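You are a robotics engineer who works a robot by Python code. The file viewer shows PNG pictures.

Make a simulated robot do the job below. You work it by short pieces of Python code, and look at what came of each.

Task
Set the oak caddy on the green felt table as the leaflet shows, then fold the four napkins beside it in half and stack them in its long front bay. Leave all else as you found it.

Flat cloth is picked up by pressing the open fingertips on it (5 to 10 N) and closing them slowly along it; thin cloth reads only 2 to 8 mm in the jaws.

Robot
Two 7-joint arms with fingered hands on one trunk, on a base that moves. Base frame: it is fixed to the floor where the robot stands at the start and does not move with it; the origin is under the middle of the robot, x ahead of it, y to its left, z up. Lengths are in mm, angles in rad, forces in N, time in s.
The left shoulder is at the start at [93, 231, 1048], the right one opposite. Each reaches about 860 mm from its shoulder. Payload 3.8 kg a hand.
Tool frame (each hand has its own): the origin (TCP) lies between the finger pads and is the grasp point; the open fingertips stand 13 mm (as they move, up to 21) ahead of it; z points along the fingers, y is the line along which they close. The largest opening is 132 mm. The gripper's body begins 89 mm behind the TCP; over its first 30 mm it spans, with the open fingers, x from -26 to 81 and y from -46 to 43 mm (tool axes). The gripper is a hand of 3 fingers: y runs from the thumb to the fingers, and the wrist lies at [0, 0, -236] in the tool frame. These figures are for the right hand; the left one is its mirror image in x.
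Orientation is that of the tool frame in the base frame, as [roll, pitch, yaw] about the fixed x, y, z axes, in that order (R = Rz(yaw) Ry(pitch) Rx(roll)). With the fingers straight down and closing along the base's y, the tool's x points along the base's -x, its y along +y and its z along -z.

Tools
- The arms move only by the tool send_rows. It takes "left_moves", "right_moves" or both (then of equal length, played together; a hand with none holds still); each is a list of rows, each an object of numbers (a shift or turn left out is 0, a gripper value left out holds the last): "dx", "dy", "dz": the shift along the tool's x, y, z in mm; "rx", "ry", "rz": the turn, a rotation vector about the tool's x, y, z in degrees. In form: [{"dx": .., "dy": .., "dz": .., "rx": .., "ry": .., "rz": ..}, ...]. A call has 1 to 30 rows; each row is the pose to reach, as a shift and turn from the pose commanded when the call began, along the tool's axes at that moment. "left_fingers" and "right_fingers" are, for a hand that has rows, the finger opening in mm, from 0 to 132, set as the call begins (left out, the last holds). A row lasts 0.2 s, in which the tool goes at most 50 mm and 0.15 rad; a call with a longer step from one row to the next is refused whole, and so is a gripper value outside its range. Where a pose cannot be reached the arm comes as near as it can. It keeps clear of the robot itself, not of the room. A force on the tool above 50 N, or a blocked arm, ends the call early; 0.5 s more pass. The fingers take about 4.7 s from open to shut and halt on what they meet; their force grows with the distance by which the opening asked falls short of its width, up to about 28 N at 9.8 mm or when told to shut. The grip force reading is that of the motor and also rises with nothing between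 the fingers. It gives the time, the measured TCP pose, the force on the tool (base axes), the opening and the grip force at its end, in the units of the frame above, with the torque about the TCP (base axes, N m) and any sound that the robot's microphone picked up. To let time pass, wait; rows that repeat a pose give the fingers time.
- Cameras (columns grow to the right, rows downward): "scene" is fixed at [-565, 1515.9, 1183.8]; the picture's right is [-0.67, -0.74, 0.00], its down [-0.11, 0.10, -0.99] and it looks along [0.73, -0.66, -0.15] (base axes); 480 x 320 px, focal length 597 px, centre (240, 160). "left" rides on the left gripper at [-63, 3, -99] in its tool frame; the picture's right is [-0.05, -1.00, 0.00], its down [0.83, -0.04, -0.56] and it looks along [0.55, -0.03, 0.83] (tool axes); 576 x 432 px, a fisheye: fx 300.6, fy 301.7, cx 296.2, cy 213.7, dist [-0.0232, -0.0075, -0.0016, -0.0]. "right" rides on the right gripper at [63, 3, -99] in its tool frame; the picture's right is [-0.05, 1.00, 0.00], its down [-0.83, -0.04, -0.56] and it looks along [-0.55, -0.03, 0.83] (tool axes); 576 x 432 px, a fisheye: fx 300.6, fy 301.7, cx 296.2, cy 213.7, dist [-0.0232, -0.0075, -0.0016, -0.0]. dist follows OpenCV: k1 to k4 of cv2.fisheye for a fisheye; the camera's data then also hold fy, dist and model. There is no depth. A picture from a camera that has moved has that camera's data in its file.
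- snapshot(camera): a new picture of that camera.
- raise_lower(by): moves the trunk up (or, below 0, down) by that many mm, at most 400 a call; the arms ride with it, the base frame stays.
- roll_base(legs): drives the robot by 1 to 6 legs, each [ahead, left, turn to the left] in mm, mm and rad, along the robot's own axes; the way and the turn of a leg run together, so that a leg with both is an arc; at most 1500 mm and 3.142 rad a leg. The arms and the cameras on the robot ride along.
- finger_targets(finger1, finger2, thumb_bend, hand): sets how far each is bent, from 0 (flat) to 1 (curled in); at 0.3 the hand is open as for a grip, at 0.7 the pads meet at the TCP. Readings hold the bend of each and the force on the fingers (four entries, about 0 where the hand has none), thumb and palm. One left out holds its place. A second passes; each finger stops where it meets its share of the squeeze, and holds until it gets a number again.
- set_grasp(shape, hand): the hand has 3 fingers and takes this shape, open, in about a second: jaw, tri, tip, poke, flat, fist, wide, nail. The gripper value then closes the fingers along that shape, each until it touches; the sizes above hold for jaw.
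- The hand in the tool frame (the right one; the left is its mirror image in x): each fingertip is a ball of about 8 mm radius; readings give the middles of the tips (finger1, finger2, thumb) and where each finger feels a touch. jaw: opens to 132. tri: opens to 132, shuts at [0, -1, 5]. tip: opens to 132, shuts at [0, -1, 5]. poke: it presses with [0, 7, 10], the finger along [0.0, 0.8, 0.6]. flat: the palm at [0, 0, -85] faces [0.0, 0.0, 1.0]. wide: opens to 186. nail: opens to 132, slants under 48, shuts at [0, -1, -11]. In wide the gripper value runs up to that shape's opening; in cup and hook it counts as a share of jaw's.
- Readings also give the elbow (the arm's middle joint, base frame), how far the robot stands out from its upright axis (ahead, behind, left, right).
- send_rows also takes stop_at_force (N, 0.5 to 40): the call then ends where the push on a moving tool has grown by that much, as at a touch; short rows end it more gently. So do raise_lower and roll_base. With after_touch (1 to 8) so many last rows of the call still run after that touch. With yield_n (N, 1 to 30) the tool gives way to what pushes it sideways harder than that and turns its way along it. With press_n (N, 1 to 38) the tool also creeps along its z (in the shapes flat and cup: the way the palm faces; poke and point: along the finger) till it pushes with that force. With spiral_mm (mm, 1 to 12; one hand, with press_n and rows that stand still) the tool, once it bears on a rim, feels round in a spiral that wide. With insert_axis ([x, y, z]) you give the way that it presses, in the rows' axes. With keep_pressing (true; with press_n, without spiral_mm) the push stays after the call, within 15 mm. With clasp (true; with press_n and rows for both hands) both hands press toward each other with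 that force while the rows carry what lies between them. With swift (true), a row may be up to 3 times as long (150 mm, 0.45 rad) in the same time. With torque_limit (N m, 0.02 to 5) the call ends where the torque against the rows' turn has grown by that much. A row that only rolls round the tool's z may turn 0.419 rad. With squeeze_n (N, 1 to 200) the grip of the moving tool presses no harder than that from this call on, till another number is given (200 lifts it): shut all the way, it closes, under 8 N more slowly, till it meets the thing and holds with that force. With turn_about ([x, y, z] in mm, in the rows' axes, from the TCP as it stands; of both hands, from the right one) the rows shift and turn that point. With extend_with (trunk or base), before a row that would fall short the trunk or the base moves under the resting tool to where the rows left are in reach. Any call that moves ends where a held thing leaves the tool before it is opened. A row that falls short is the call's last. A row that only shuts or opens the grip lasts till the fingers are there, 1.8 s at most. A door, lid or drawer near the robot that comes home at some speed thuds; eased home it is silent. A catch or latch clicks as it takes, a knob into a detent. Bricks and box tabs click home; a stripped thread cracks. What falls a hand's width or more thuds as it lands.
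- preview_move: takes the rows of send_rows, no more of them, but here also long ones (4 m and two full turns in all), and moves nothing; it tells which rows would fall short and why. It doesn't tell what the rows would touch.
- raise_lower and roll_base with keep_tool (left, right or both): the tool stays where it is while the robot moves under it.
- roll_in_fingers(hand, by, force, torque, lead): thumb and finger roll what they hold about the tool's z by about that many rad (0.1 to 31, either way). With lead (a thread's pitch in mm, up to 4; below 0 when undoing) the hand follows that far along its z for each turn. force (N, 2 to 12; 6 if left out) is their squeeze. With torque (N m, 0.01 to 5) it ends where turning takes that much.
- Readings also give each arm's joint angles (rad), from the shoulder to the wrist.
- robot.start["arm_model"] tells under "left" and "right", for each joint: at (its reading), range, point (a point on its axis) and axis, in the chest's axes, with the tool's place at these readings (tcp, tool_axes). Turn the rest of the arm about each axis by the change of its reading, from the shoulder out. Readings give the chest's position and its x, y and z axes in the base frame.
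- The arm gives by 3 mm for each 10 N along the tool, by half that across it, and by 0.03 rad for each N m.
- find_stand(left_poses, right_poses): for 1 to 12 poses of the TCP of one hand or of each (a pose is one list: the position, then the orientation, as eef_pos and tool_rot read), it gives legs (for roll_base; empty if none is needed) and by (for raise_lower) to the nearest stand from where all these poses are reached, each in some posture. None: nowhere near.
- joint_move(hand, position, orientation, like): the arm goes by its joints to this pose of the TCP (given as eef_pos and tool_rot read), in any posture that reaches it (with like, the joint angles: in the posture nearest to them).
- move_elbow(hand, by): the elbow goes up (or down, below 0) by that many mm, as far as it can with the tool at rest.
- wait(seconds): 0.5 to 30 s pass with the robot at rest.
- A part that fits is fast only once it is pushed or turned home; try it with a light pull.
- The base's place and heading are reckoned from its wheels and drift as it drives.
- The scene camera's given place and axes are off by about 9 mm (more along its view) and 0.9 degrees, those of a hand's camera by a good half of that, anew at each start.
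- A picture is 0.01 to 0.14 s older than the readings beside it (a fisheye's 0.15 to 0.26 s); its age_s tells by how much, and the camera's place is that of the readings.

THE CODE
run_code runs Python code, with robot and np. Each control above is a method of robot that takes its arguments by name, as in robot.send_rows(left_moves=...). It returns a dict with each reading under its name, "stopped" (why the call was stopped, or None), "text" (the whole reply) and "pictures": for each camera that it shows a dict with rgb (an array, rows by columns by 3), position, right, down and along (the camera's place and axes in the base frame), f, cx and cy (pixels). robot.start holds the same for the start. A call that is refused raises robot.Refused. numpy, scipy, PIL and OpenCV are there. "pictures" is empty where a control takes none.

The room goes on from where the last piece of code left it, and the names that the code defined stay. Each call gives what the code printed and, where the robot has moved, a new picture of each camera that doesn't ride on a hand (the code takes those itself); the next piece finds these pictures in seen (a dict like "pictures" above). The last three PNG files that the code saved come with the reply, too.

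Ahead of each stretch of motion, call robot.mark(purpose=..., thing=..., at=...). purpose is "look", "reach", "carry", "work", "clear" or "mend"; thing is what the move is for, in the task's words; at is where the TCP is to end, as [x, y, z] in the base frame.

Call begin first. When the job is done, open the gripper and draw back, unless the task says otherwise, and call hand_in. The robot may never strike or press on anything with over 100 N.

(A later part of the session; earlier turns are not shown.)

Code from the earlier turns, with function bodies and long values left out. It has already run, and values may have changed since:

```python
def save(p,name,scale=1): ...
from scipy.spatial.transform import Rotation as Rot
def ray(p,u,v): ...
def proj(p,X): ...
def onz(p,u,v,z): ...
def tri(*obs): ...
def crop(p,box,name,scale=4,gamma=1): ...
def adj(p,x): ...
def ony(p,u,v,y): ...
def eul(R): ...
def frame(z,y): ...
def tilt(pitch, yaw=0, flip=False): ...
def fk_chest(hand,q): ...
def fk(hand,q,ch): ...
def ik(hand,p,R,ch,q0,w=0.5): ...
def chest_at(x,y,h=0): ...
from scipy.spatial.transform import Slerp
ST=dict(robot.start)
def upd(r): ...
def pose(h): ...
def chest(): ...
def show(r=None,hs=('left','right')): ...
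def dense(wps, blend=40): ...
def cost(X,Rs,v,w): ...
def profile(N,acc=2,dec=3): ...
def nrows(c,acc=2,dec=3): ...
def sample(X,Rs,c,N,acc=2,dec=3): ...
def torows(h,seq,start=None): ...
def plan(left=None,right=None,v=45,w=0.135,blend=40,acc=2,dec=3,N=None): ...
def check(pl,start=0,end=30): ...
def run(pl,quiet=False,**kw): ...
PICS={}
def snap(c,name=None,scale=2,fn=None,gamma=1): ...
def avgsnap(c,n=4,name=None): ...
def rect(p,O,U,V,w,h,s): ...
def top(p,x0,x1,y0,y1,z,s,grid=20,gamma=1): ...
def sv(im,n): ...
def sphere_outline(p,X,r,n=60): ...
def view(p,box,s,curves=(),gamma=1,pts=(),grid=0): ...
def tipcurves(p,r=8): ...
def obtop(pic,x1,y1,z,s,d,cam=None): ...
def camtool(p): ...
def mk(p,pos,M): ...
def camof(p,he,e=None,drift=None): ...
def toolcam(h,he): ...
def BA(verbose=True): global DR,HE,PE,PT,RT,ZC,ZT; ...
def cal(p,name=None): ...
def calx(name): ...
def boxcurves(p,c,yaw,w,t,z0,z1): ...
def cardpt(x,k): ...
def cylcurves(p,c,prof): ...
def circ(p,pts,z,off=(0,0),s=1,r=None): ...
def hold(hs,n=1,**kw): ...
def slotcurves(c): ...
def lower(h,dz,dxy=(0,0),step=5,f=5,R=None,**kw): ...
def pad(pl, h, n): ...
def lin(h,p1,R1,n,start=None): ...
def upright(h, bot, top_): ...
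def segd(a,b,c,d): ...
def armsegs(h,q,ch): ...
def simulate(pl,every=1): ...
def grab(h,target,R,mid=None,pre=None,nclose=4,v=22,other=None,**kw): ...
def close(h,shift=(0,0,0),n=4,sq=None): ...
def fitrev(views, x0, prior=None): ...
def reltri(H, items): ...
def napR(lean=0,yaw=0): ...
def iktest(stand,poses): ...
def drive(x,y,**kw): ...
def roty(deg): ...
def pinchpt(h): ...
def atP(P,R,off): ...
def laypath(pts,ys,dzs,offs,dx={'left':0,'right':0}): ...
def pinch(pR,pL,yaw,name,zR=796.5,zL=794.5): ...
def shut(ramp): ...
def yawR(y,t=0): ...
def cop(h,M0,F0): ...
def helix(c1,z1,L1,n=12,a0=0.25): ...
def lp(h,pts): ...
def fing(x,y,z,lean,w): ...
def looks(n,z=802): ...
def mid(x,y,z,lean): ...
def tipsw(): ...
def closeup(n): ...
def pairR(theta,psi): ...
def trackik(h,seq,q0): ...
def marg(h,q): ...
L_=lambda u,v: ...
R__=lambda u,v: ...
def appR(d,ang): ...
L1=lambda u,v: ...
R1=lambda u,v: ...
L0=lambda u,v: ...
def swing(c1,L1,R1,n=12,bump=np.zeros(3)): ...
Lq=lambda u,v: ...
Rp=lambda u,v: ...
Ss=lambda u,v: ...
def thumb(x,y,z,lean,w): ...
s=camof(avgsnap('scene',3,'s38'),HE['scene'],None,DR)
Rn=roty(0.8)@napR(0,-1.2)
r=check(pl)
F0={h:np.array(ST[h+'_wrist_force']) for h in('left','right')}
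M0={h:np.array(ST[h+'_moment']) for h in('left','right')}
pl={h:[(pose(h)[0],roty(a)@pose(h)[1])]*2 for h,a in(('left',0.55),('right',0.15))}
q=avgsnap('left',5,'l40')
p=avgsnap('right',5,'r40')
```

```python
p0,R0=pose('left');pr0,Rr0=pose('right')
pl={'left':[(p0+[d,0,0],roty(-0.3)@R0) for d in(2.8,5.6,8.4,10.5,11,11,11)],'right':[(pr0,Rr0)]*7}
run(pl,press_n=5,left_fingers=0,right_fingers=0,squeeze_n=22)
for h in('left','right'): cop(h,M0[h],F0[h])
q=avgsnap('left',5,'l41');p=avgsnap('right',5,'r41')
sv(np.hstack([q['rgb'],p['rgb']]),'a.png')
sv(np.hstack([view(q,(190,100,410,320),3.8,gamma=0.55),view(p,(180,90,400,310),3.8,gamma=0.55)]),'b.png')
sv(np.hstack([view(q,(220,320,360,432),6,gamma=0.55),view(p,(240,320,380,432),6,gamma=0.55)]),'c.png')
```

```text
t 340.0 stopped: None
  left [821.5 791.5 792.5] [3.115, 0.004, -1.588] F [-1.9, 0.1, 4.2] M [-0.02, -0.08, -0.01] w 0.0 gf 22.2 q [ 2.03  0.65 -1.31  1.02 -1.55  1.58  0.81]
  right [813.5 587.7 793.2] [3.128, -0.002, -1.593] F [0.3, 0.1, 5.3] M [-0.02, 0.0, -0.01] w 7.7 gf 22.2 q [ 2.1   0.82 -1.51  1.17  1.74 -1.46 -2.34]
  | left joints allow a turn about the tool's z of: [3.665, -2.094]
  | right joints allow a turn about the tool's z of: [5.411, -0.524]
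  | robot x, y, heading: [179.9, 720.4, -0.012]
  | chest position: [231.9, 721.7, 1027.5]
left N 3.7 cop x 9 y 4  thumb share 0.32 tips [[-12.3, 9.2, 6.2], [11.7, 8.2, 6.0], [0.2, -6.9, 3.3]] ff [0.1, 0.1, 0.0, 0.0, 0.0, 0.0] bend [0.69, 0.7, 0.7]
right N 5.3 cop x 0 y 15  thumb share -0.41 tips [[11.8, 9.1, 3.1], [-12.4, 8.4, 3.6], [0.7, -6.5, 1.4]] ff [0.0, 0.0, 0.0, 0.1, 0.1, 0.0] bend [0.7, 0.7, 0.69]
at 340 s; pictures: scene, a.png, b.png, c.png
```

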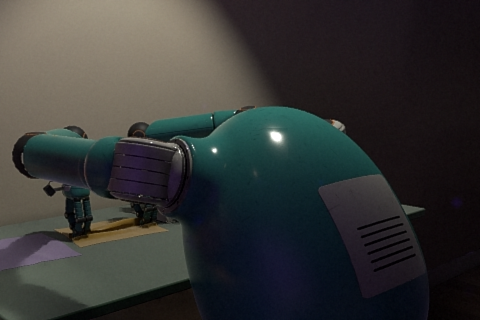

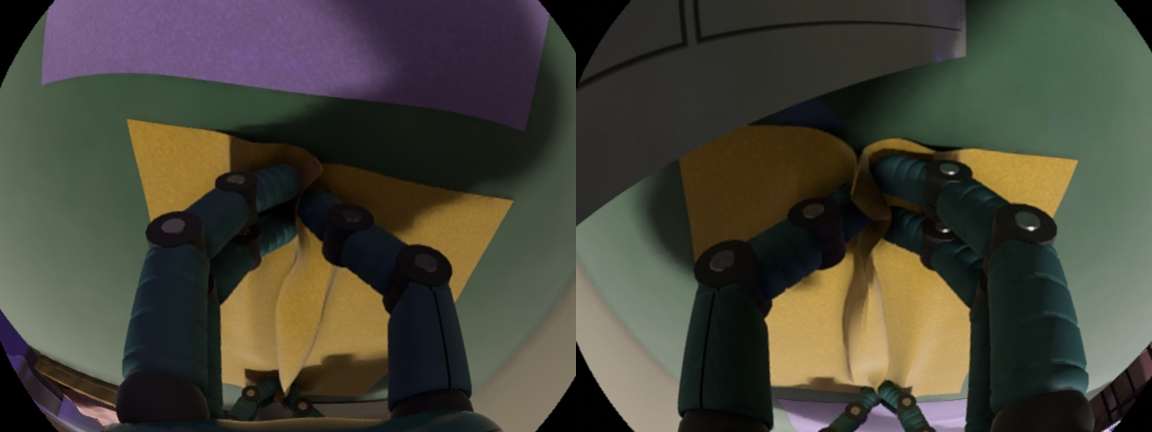

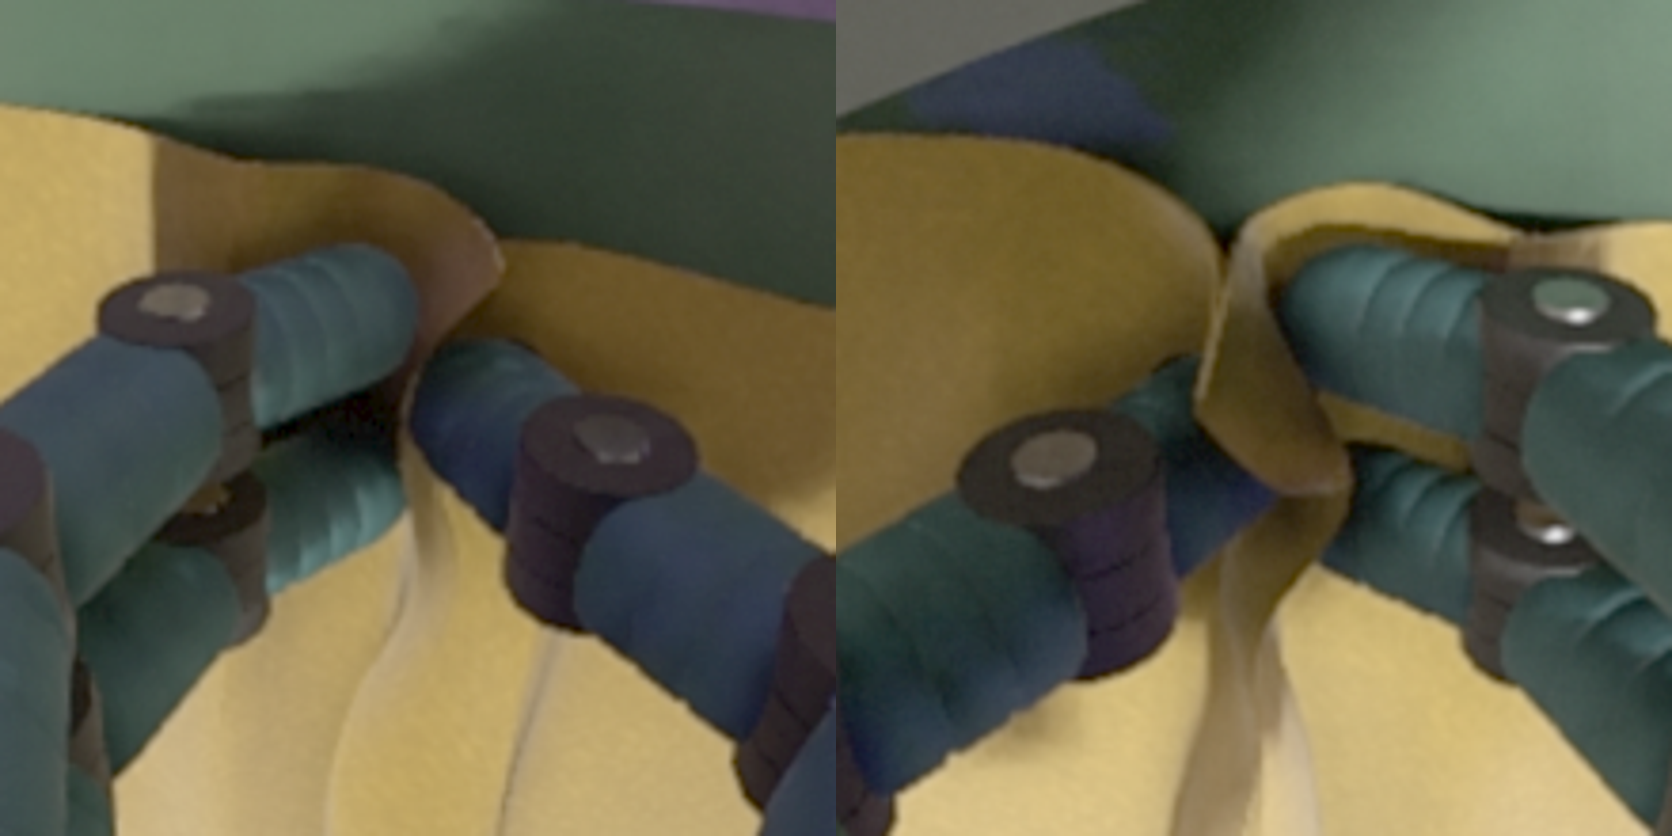

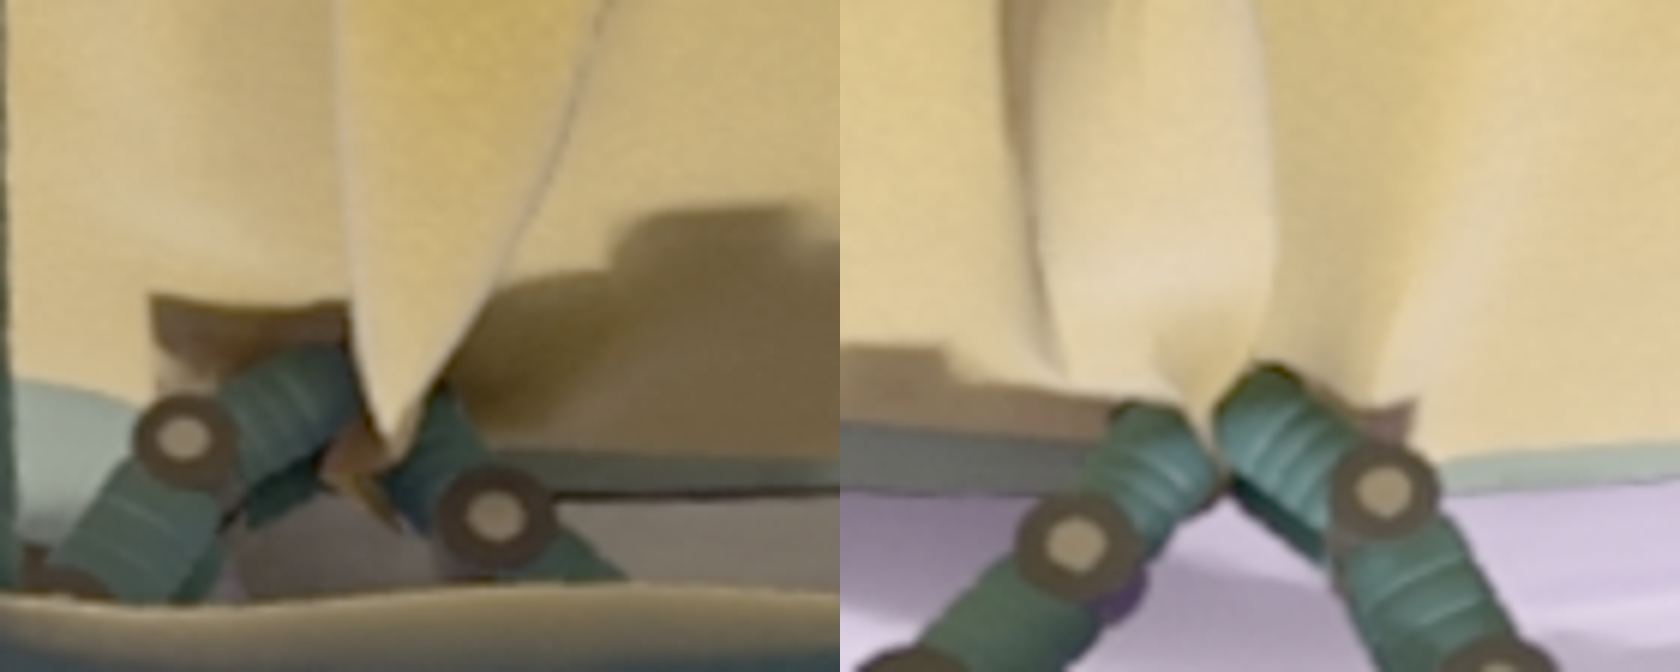

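```python
offs={h:pinchpt(h)*[1,1,0]+[0,0,4] for h in('left','right')};print(offs)
robot.mark(purpose='work',thing='tan napkin: lift by its midline so that it folds in half',at=[724,620,948])
pl=plan(right=lp('right',[(813,590,815,0),(808,596,900,2),(728,620,944,6)]),left=lp('left',[(818,790,812,0),(810,795,895,2),(728,819,938,6)]),v=20,blend=35,acc=3)
print(['%.0f'%np.linalg.norm(a[0]+a[1]@offs['left']-b[0]-b[1]@offs['right']) for a,b in zip(pl['left'],pl['right'])])
run(pl)
tipsw()
q=avgsnap('left',4,'l42');p=avgsnap('right',4,'r42');s=avgsnap('scene',4,'s42')
sv(np.hstack([view(q,(130,30,490,430),2.3,gamma=0.55),view(p,(90,30,450,430),2.3,gamma=0.55)]),'a.png');sv(view(s,(20,120,220,280),6,gamma=0.6),'b.png')
```

```text
{'left': array([0. , 0.9, 4. ]), 'right': array([0.  , 1.12, 4.  ])}
['203', '202', '201', '200', '200', '200', '200', '200', '199', '199', '199', '199', '199', '199']
t 343.4 stopped: None
  left [728.6 819.6 939.6] [-3.033, -0.002, -1.571] F [-0.6, -0.8, 0.1] M [-0.01, -0.11, -0.01] w 0.0 gf 22.5 q [ 2.19  1.   -1.19  1.66 -1.44  1.73  1.18]
  right [729.  619.4 945.3] [-3.044, 0.002, -1.573] F [-0.1, 0.8, -0.2] M [0.02, -0.01, 0.0] w 5.3 gf 21.9 q [ 2.35  1.   -1.41  1.62  1.82 -1.61 -2.01]
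  | left joints allow a turn about the tool's z of: [4.189, -1.745]
  | right joints allow a turn about the tool's z of: [5.236, -0.873]
  | robot x, y, heading: [179.9, 720.4, -0.012]
  | chest position: [232.6, 721.7, 1027.7]
left [[724.2, 831.7, 935.1], [723.4, 807.5, 933.9], [732.5, 819.7, 937.2]] [0.0, 0.0, 0.0, 0.0, 0.0, 0.1]
right [[721.2, 606.9, 940.1], [722.5, 631.3, 940.5], [733.9, 620.0, 944.4]] [0.0, 0.1, 0.1, 0.0, 0.0, 0.1]
at 345 s; pictures: scene, a.png, b.png
```

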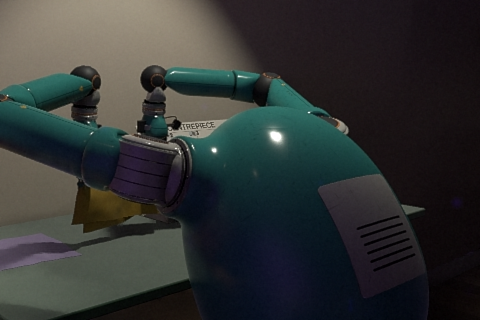

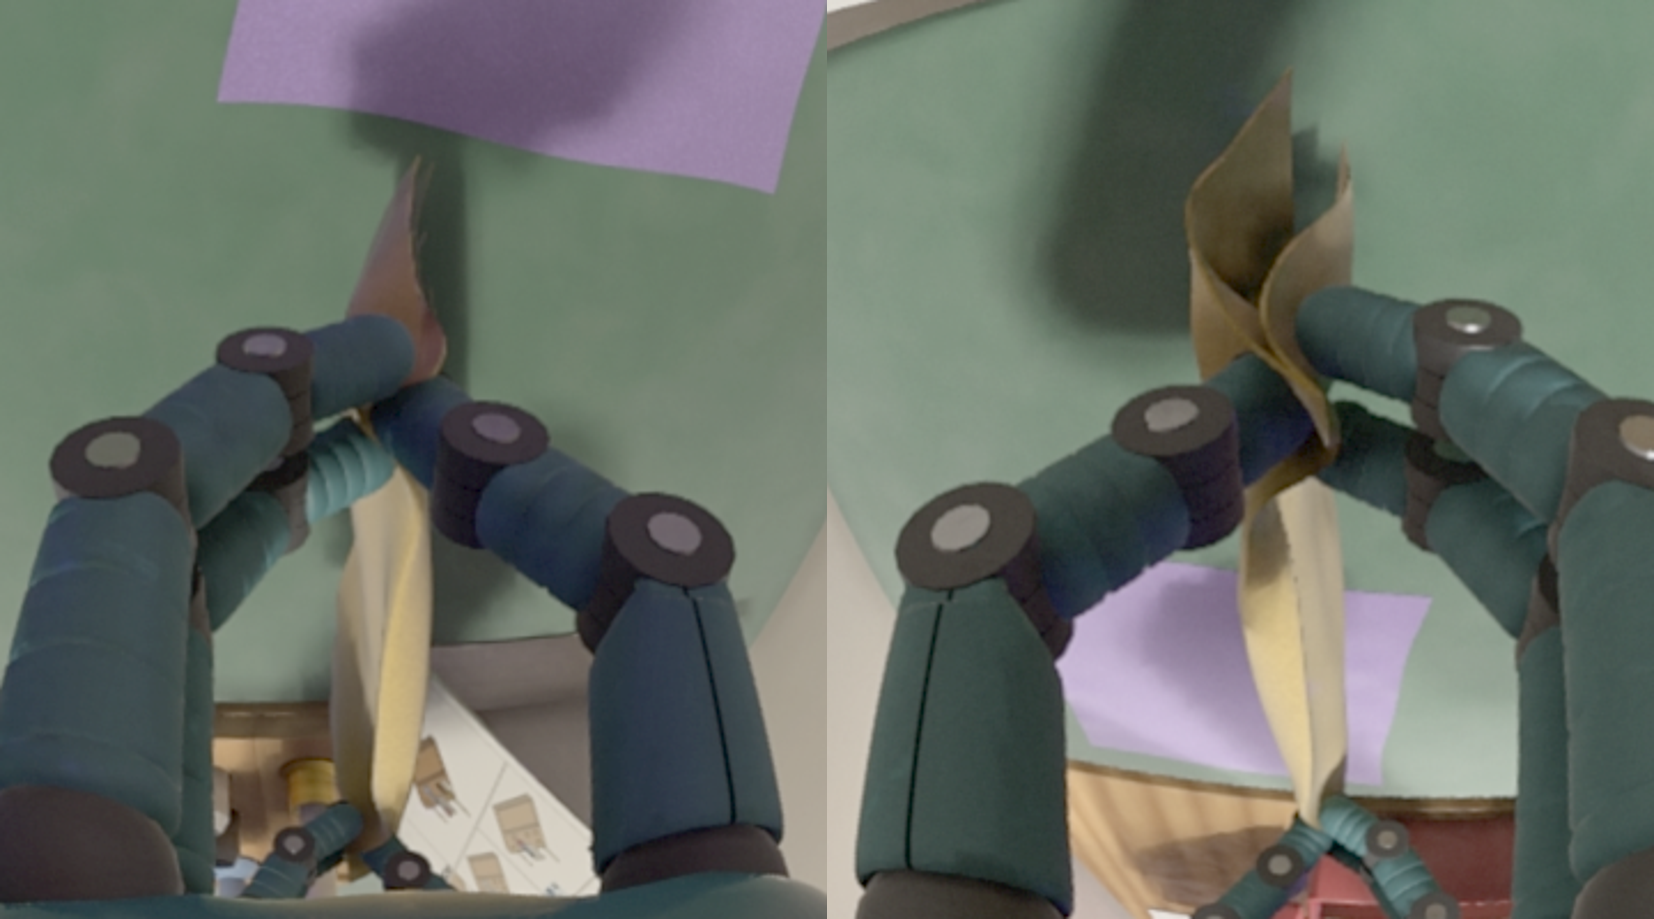

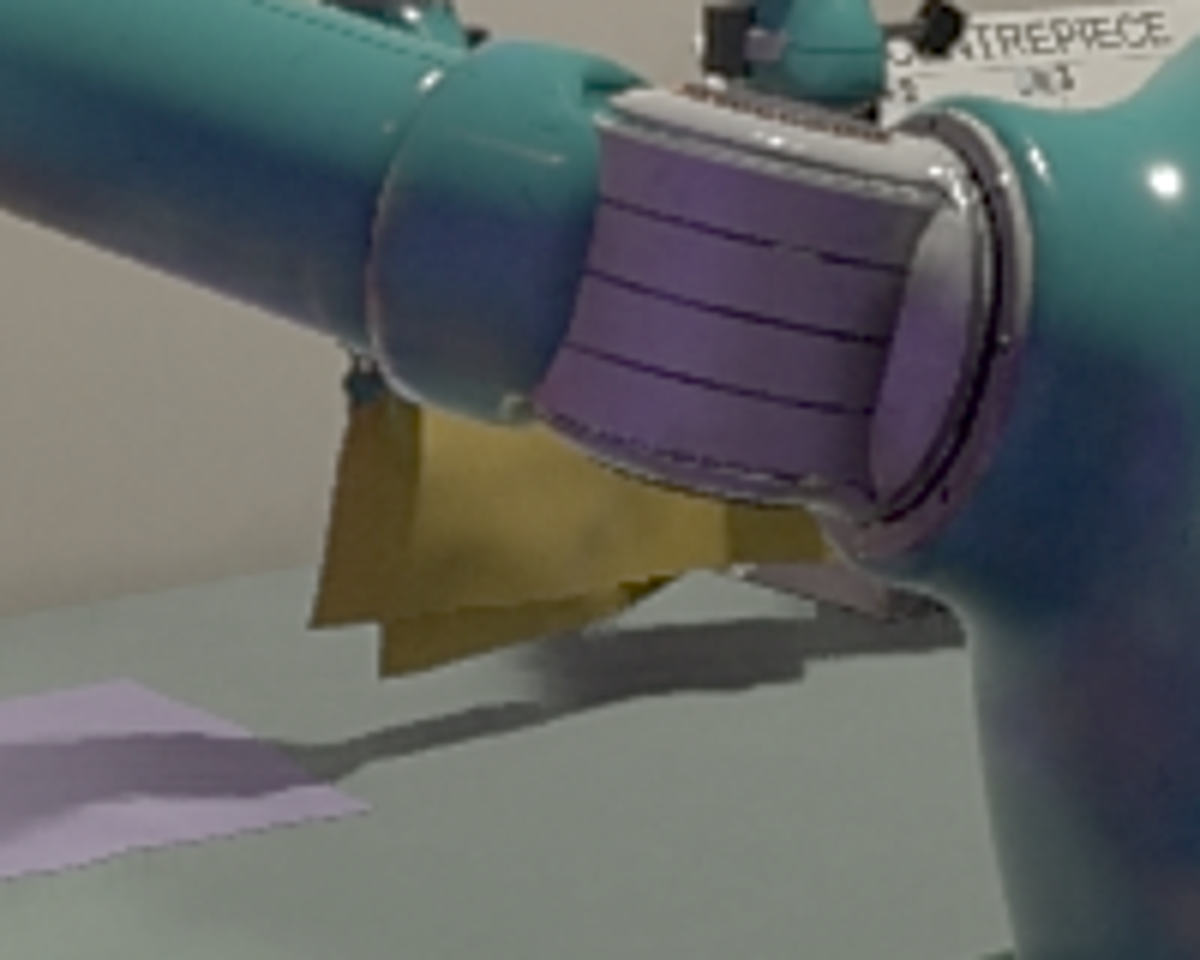

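```python
p=cal(PICS['r42']);q=cal(PICS['l42']);s=camof(PICS['s42'],HE['scene'],None,DR)
Lq=lambda u,v:(q,130+u/2.3,30+v/2.3);Rp=lambda u,v:(p,90+(u-827)/2.3,30+v/2.3);Ss=lambda u,v:(s,20+u/6,120+v/6)
# scene offset from the purple napkin's corner, seen by both
Xp=onz(*Lq(218,102),780.5);print('purple corner',Xp.round(),onz(*Ss(370,808),780.5).round(),proj(s,Xp),Ss(370,808)[1:])
s2=dict(s);dd=onz(*Ss(370,808),780.5)-Xp;s2['position']=np.array(s['position'])-dd
S2=lambda u,v:(s2,20+u/6,120+v/6)
for nm,ob in(('near L',[Lq(418,157),S2(308,628)]),('far L',[Lq(433,165),S2(382,680)])):
    X,e=tri(*ob);print(nm,X.round(),e)
for z in(830,845,860):print(z,'far R',onz(*Rp(1290,68),z).round(),'near R',onz(*Rp(1345,143),z).round())
for nm,uv in(('far R',(1290,68)),('near R',(1345,143))):
    o,d=ray(*Rp(*uv));print(nm,[(round((o+d*t)[2]),((proj(s2,o+d*t)-[20,120])*6).round().tolist()) for t in(190,210,230)])
sv(view(PICS['l42'],(260,80,360,230),7,gamma=0.5),'a.png');sv(view(PICS['s42'],(60,175,170,240),11,gamma=0.5),'b.png')
```

```text
purple corner [680. 857. 780.] [675. 878. 780.] [ 88.63 252.3 ] (81.66666666666666, 254.66666666666666)
near L [747. 847. 838.] [0.3, 0.3]
far L [752. 827. 809.] [12.8, 12.8]
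830 far R [744. 575. 830.] near R [728. 599. 830.]
845 far R [742. 573. 845.] near R [727. 596. 845.]
860 far R [740. 572. 860.] near R [726. 593. 860.]
far R [(855, [878.0, 491.0]), (835, [872.0, 534.0]), (815, [867.0, 576.0])]
near R [(857, [857.0, 499.0]), (837, [849.0, 543.0]), (817, [841.0, 587.0])]
at 345 s; pictures: a.png, b.png
```

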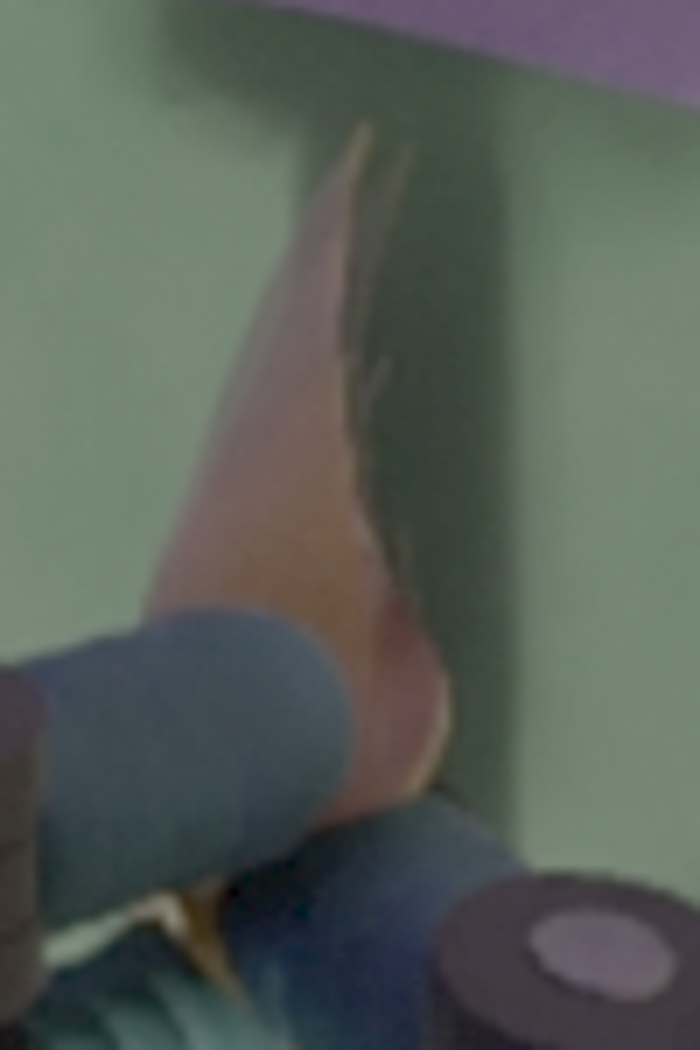

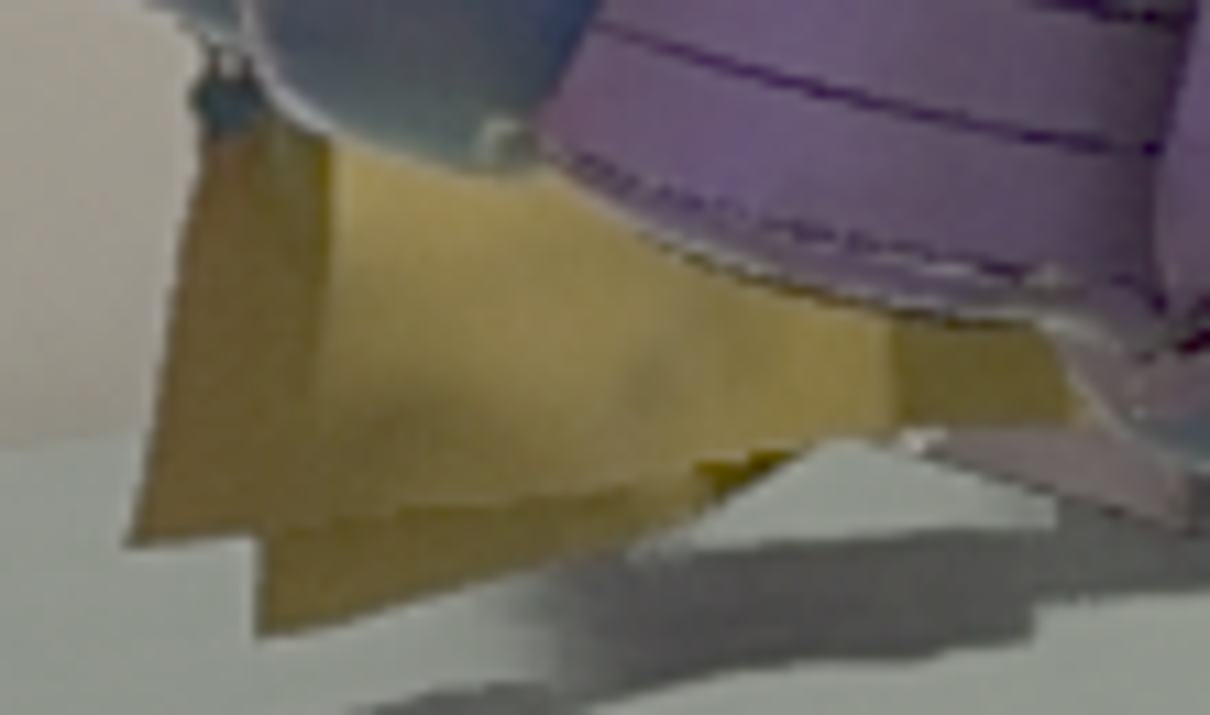

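```python
robot.mark(purpose='carry',thing='tan napkin: back over the free felt',at=[515,640,945])
drive(-30,740)
bx,by,_=ST['robot x, y, heading'];ch=chest()
offs={h:pinchpt(h)*[1,1,0]+[0,0,4] for h in('left','right')}
P={h:pose(h)[0]+pose(h)[1]@offs[h] for h in offs}
def swing2(c1,u1,L1,R1,n=12,bump=np.zeros(3)):
    c0=(P['left']+P['right'])/2;d=P['left']-P['right'];L0=np.linalg.norm(d);u0=d/L0
    ax=np.cross(u0,u1);ang=np.arctan2(np.linalg.norm(ax),u0@u1);ax/=np.linalg.norm(ax)
    W={'left':[],'right':[]}
    for i in range(1,n+1):
        s=i/n;u=Rot.from_rotvec(ax*ang*s).apply(u0);c=c0+(np.array(c1)-c0)*s+bump*np.sin(np.pi*s);L=L0+(L1-L0)*s
        for h,sg in(('left',1),('right',-1)):
            R=Slerp([0,1],Rot.from_matrix([pose(h)[1],R1]))(s).as_matrix()
            W[h].append(atP(c+sg*L/2*u,R,offs[h]))
    return W
R=pairR(64,46);u=-R[:,0];pr_=np.array([bx+655,by-80,1078.])
W=swing2(pr_+98.5*u,u,197,R,bump=np.array([15,0,8.]))
pl=plan(left=W['left'],right=W['right'],v=24,w=0.10,blend=4)
simulate(pl,3);check(pl);print(ST['left_gripper_force'],ST['left_fingertips'])
```

```text
t 346.6 stopped: None
  left [517.7 843.1 939. ] [-3.028, 0.0, -1.564] F [-0.8, -1.0, 0.1] M [0.04, -0.15, 0.0] w 0.0 gf 22.0 q [ 2.19  1.   -1.19  1.66 -1.45  1.72  1.19]
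  right [519.6 643.5 945. ] [-3.042, 0.002, -1.566] F [-0.1, 1.2, -0.1] M [-0.06, -0.03, -0.01] w 5.3 gf 22.0 q [ 2.35  1.   -1.41  1.62  1.82 -1.6  -2.01]
  | robot x, y, heading: [-27.4, 743.3, -0.007]
  | chest position: [22.4, 741.4, 1027.7]
0 gap 200  l [520. 842. 938.] e0 elb[ 357. 1107. 1107.] q[ 2.2  1.  -1.2  1.7 -1.4  1.7  1.2] r [524. 643. 950.] e0 elb[ 348.  391. 1150.] q[ 2.4  1.  -1.4  1.6  1.8 -1.6 -2. ]
3 gap 199  l [535. 828. 930.] e0 elb[ 347. 1134. 1089.] q[ 2.1  1.1 -1.1  1.7 -1.5  1.5  1.3] r [555. 638. 987.] e0 elb[ 353.  436. 1174.] q[ 2.5  0.9 -1.5  1.4  1.7 -1.8 -2.2]
6 gap 198  l [549. 806. 921.] e0 elb[ 335. 1159. 1066.] q[ 2.   1.1 -1.1  1.9 -1.6  1.2  1.5] r [ 585.  640. 1023.] e0 elb[ 352.  483. 1193.] q[ 2.6  0.7 -1.6  1.3  1.6 -1.8 -2.5]
9 gap 198  l [558. 778. 912.] e0 elb[ 328. 1172. 1038.] q[ 1.8  1.2 -1.   2.  -1.8  1.   1.8] r [ 607.  648. 1053.] e0 elb[ 347.  519. 1205.] q[ 2.6  0.6 -1.7  1.2  1.4 -1.9 -2.6]
12 gap 197  l [562. 744. 905.] e0 elb[ 328. 1169.  990.] q[ 1.7  1.1 -1.   2.1 -2.2  0.9  2.2] r [ 621.  660. 1073.] e0 elb[ 341.  542. 1212.] q[ 2.7  0.6 -1.8  1.3  1.3 -1.8 -2.8]
15 gap 197  l [564. 726. 903.] e0 elb[ 329. 1157.  954.] q[ 1.6  1.  -0.9  2.1 -2.5  0.9  2.4] r [ 626.  667. 1080.] e0 elb[ 338.  549. 1214.] q[ 2.7  0.5 -1.8  1.3  1.2 -1.8 -2.8]
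rows 16 preview: every row is in reach
left fingertips at the last pose, as now bent (base frame): [[559.0, 724.0, 891.0], [566.0, 716.0, 912.0], [568.0, 728.0, 902.0]]
right fingertips at the last pose, as now bent (base frame): [[626.0, 655.0, 1089.0], [620.0, 663.0, 1067.0], [630.0, 670.0, 1079.0]]
22.0 [[-12.1, 4.9, 4.0], [12.1, 5.8, 5.1], [-0.1, -3.6, 2.8]]
at 347 s; pictures: scene
```

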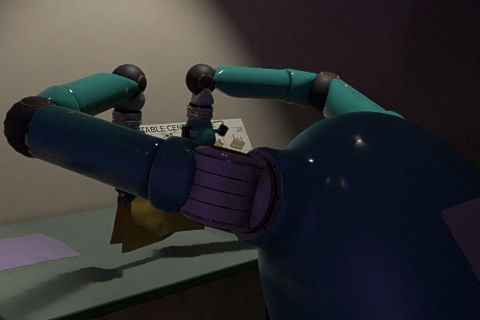

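```python
for h in pl: print(h,len(pl[h]),pl[h][0][0].round(1),pl[h][-1][0].round(1),pl[h][-1][1].round(2).tolist())
tipsw()
s=avgsnap('scene',4,'s_t0');q=avgsnap('left',4,'l_t0');p=avgsnap('right',4,'r_t0')
sv(view(s,(0,0,480,320),2.5,gamma=0.7),'a.png');sv(np.hstack([view(q,(0,0,576,432),1.5,gamma=0.6),view(p,(0,0,576,432),1.5,gamma=0.6)]),'b.png')
```

```text
left 16 [519.7 841.7 938. ] [563.5 726.4 902.7] [[0.32, -0.69, 0.65], [-0.3, -0.72, -0.62], [0.9, -0.0, -0.44]]
right 16 [523.7 642.7 949.7] [ 626.   666.8 1079.8] [[0.32, -0.69, 0.65], [-0.3, -0.72, -0.62], [0.9, 0.0, -0.44]]
left [[513.2, 855.2, 934.5], [512.6, 831.0, 933.3], [521.6, 843.2, 936.6]] [0.0, 0.0, 0.0, 0.0, 0.0, 0.0]
right [[511.9, 631.0, 939.8], [513.0, 655.4, 940.1], [524.5, 644.1, 944.1]] [0.0, 0.1, 0.0, 0.0, 0.1, 0.1]
at 347 s; pictures: a.png, b.png
```

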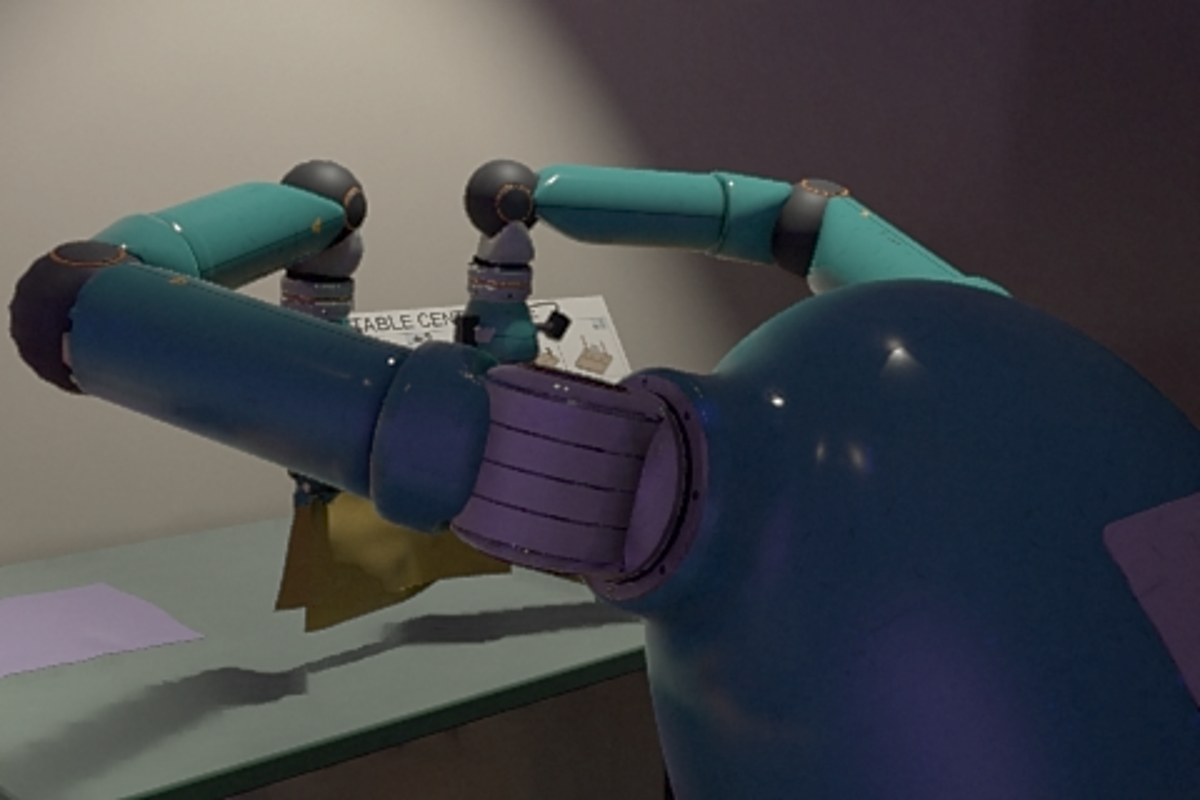

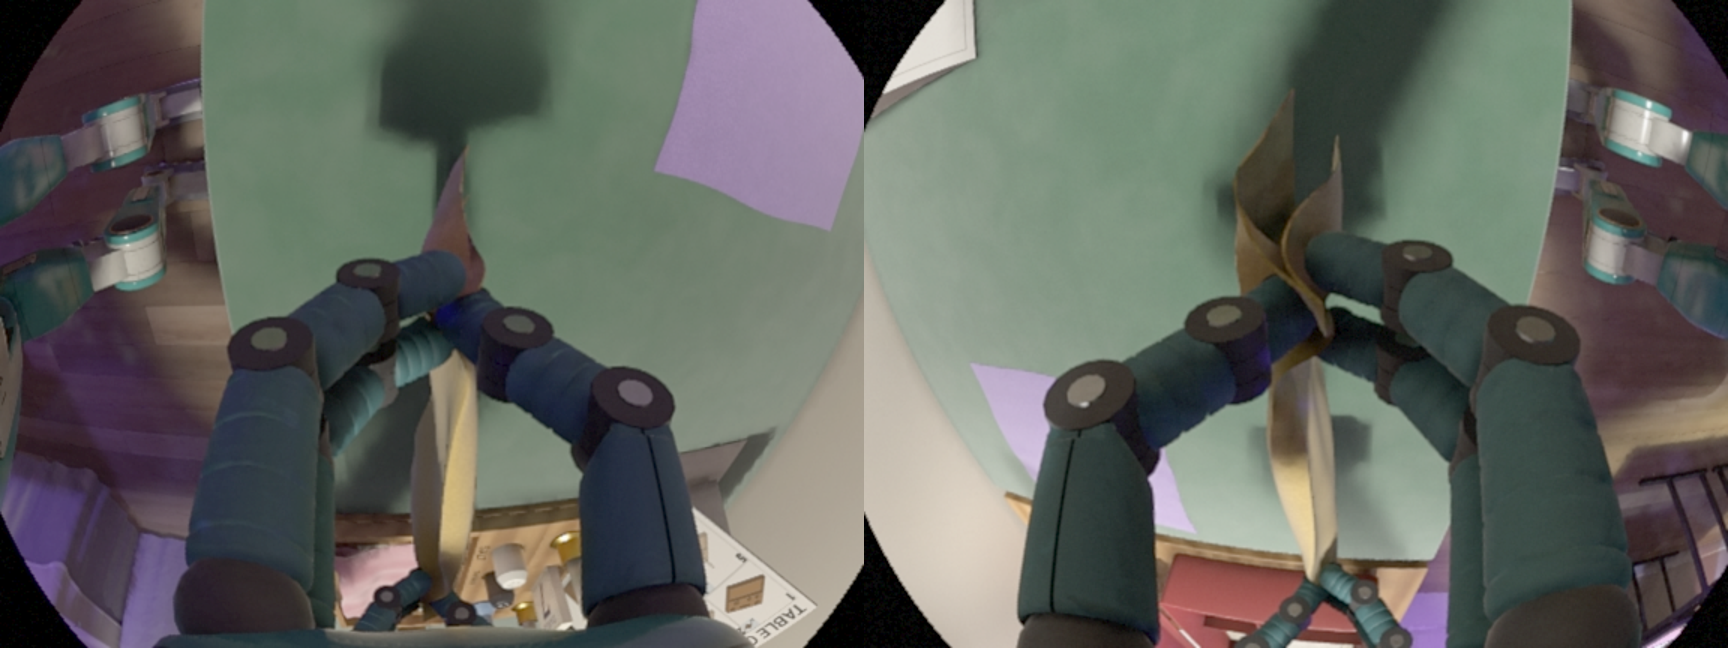

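```python
robot.mark(purpose='mend',thing='tan napkin',at=[626,667,1080])
r=run(pl)
tipsw()
s=avgsnap('scene',4,'s_t1');q=avgsnap('left',6,'l_t1');p=avgsnap('right',6,'r_t1')
sv(view(s,(0,0,480,320),2.5,gamma=0.7),'a.png');sv(np.hstack([view(q,(0,0,576,432),1.5,gamma=0.6),view(p,(0,0,576,432),1.5,gamma=0.6)]),'b.png')
```

```text
t 350.7 stopped: None
  left [563.3 726.2 902.8] [-3.135, -1.119, -0.772] F [0.3, -0.2, 0.4] M [0.07, 0.05, -0.02] w 0.0 gf 22.8 q [ 1.58  1.02 -0.93  2.11 -2.48  0.87  2.43]
  right [ 625.3  666.1 1079.7] [-3.136, -1.119, -0.773] F [-0.2, 0.4, -0.3] M [-0.03, -0.04, -0.03] w 5.3 gf 21.8 q [ 2.67  0.53 -1.78  1.32  1.19 -1.84 -2.82]
  | left joints allow a turn about the tool's z of: [6.283, -1.92]
  | right joints allow a turn about the tool's z of: [5.934, -0.175]
  | robot x, y, heading: [-27.7, 743.3, -0.007]
  | chest position: [21.6, 741.5, 1028.1]
left [[558.7, 723.9, 890.2], [566.8, 715.8, 911.8], [567.6, 727.1, 901.5]] [0.0, 0.0, 0.1, 0.1, 0.1, 0.0]
right [[626.4, 653.6, 1089.0], [619.4, 662.1, 1067.1], [629.4, 668.9, 1078.6]] [0.0, 0.1, 0.0, 0.0, 0.0, 0.1]
at 351 s; pictures: scene, a.png, b.png
```

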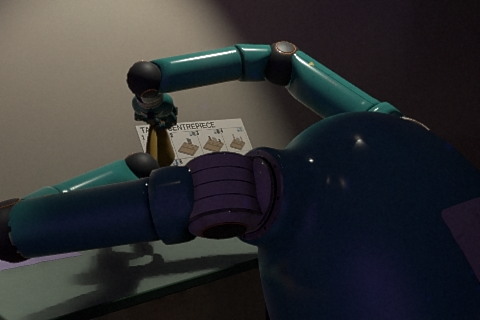

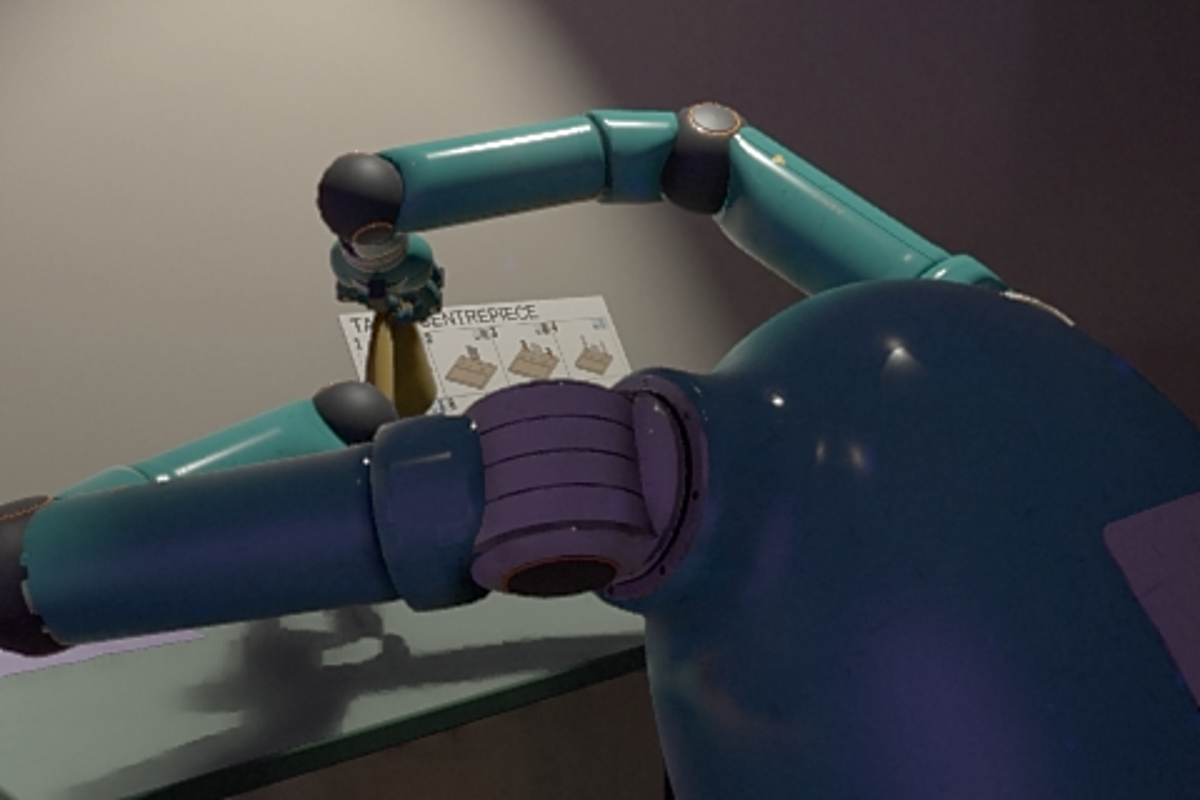

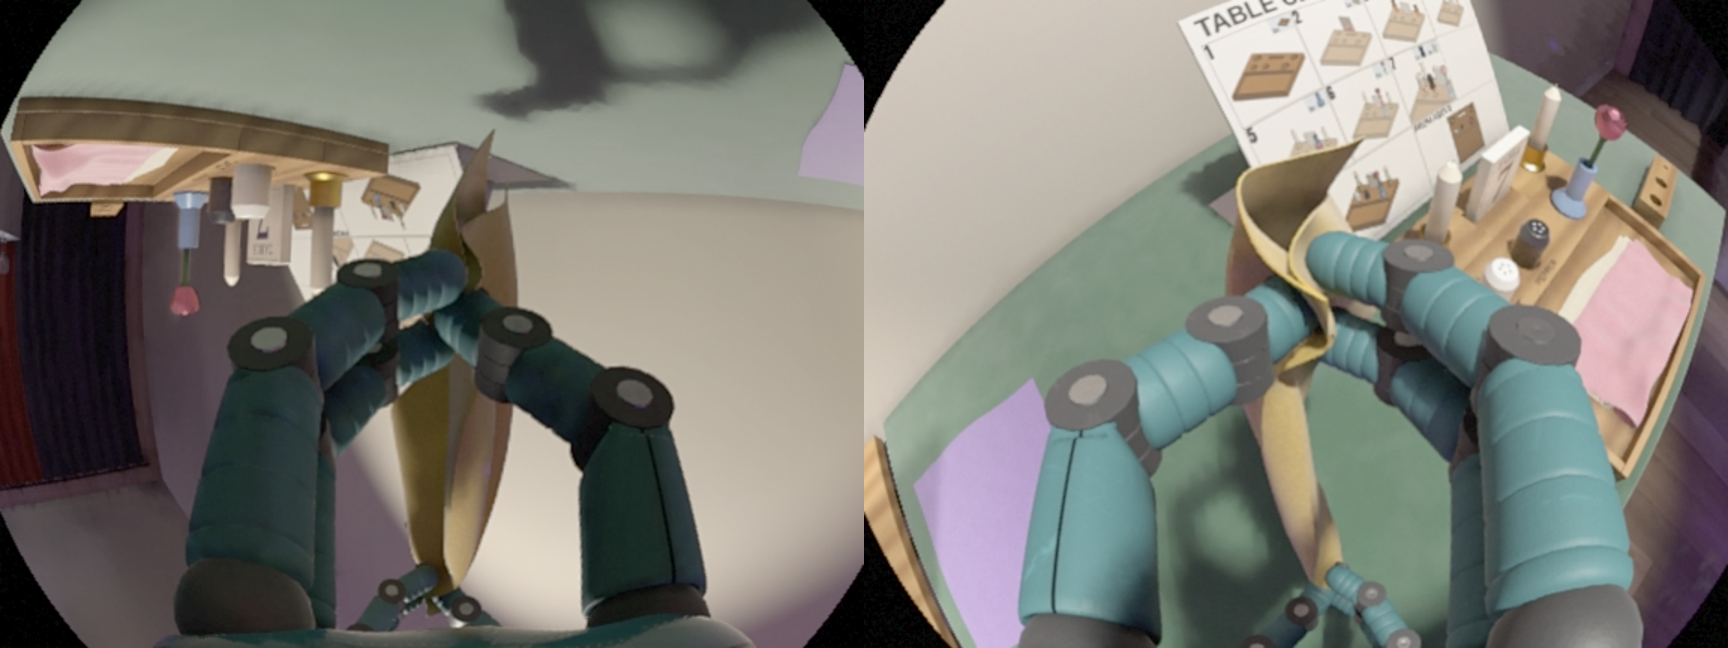

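```python
p0,R0=pose('left')
tgt=p0+R0@np.array([0,0,-45.])
robot.mark(purpose='mend',thing='tan napkin',at=tgt.round().tolist())
rows=[dict(dz=0.)]*3+[dict(dz=float(-45*(0.5-0.5*np.cos(np.pi*i/9)))) for i in range(1,10)]
r=upd(robot.send_rows(left_moves=rows,left_fingers=62));show(r)
tipsw()
s=avgsnap('scene',4,'s_t2');q=avgsnap('left',6,'l_t2');p=avgsnap('right',6,'r_t2')
sv(view(s,(60,60,300,260),5,gamma=0.7),'a.png');sv(np.hstack([view(q,(0,0,576,432),1.5,gamma=0.6),view(p,(0,0,576,432),1.5,gamma=0.6)]),'b.png')
```

```text
t 354.6 stopped: None
  left [534.  754.6 922.6] [-3.135, -1.119, -0.772] F [0.1, -0.2, -0.1] M [0.01, -0.01, -0.01] w 62.5 gf 0.0 q [ 1.57  1.15 -0.89  2.25 -2.42  0.89  2.46]
  right [ 625.1  666.3 1079.7] [-3.135, -1.117, -0.774] F [-0.4, 0.4, -0.3] M [-0.04, -0.05, -0.02] w 5.3 gf 21.8 q [ 2.67  0.53 -1.78  1.32  1.19 -1.84 -2.82]
  | left joints allow a turn about the tool's z of: [6.283, -1.92]
  | robot x, y, heading: [-27.7, 743.3, -0.007]
  | chest position: [21.5, 741.6, 1028.0]
left [[506.5, 727.0, 909.5], [513.9, 719.4, 931.9], [564.4, 782.8, 920.7]] [0.0, 0.0, 0.0, 0.1, 0.0, 0.1]
right [[626.2, 653.8, 1089.0], [619.2, 662.3, 1067.1], [629.2, 669.1, 1078.6]] [0.0, 0.0, 0.1, 0.1, 0.0, 0.0]
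at 355 s; pictures: scene, a.png, b.png
```

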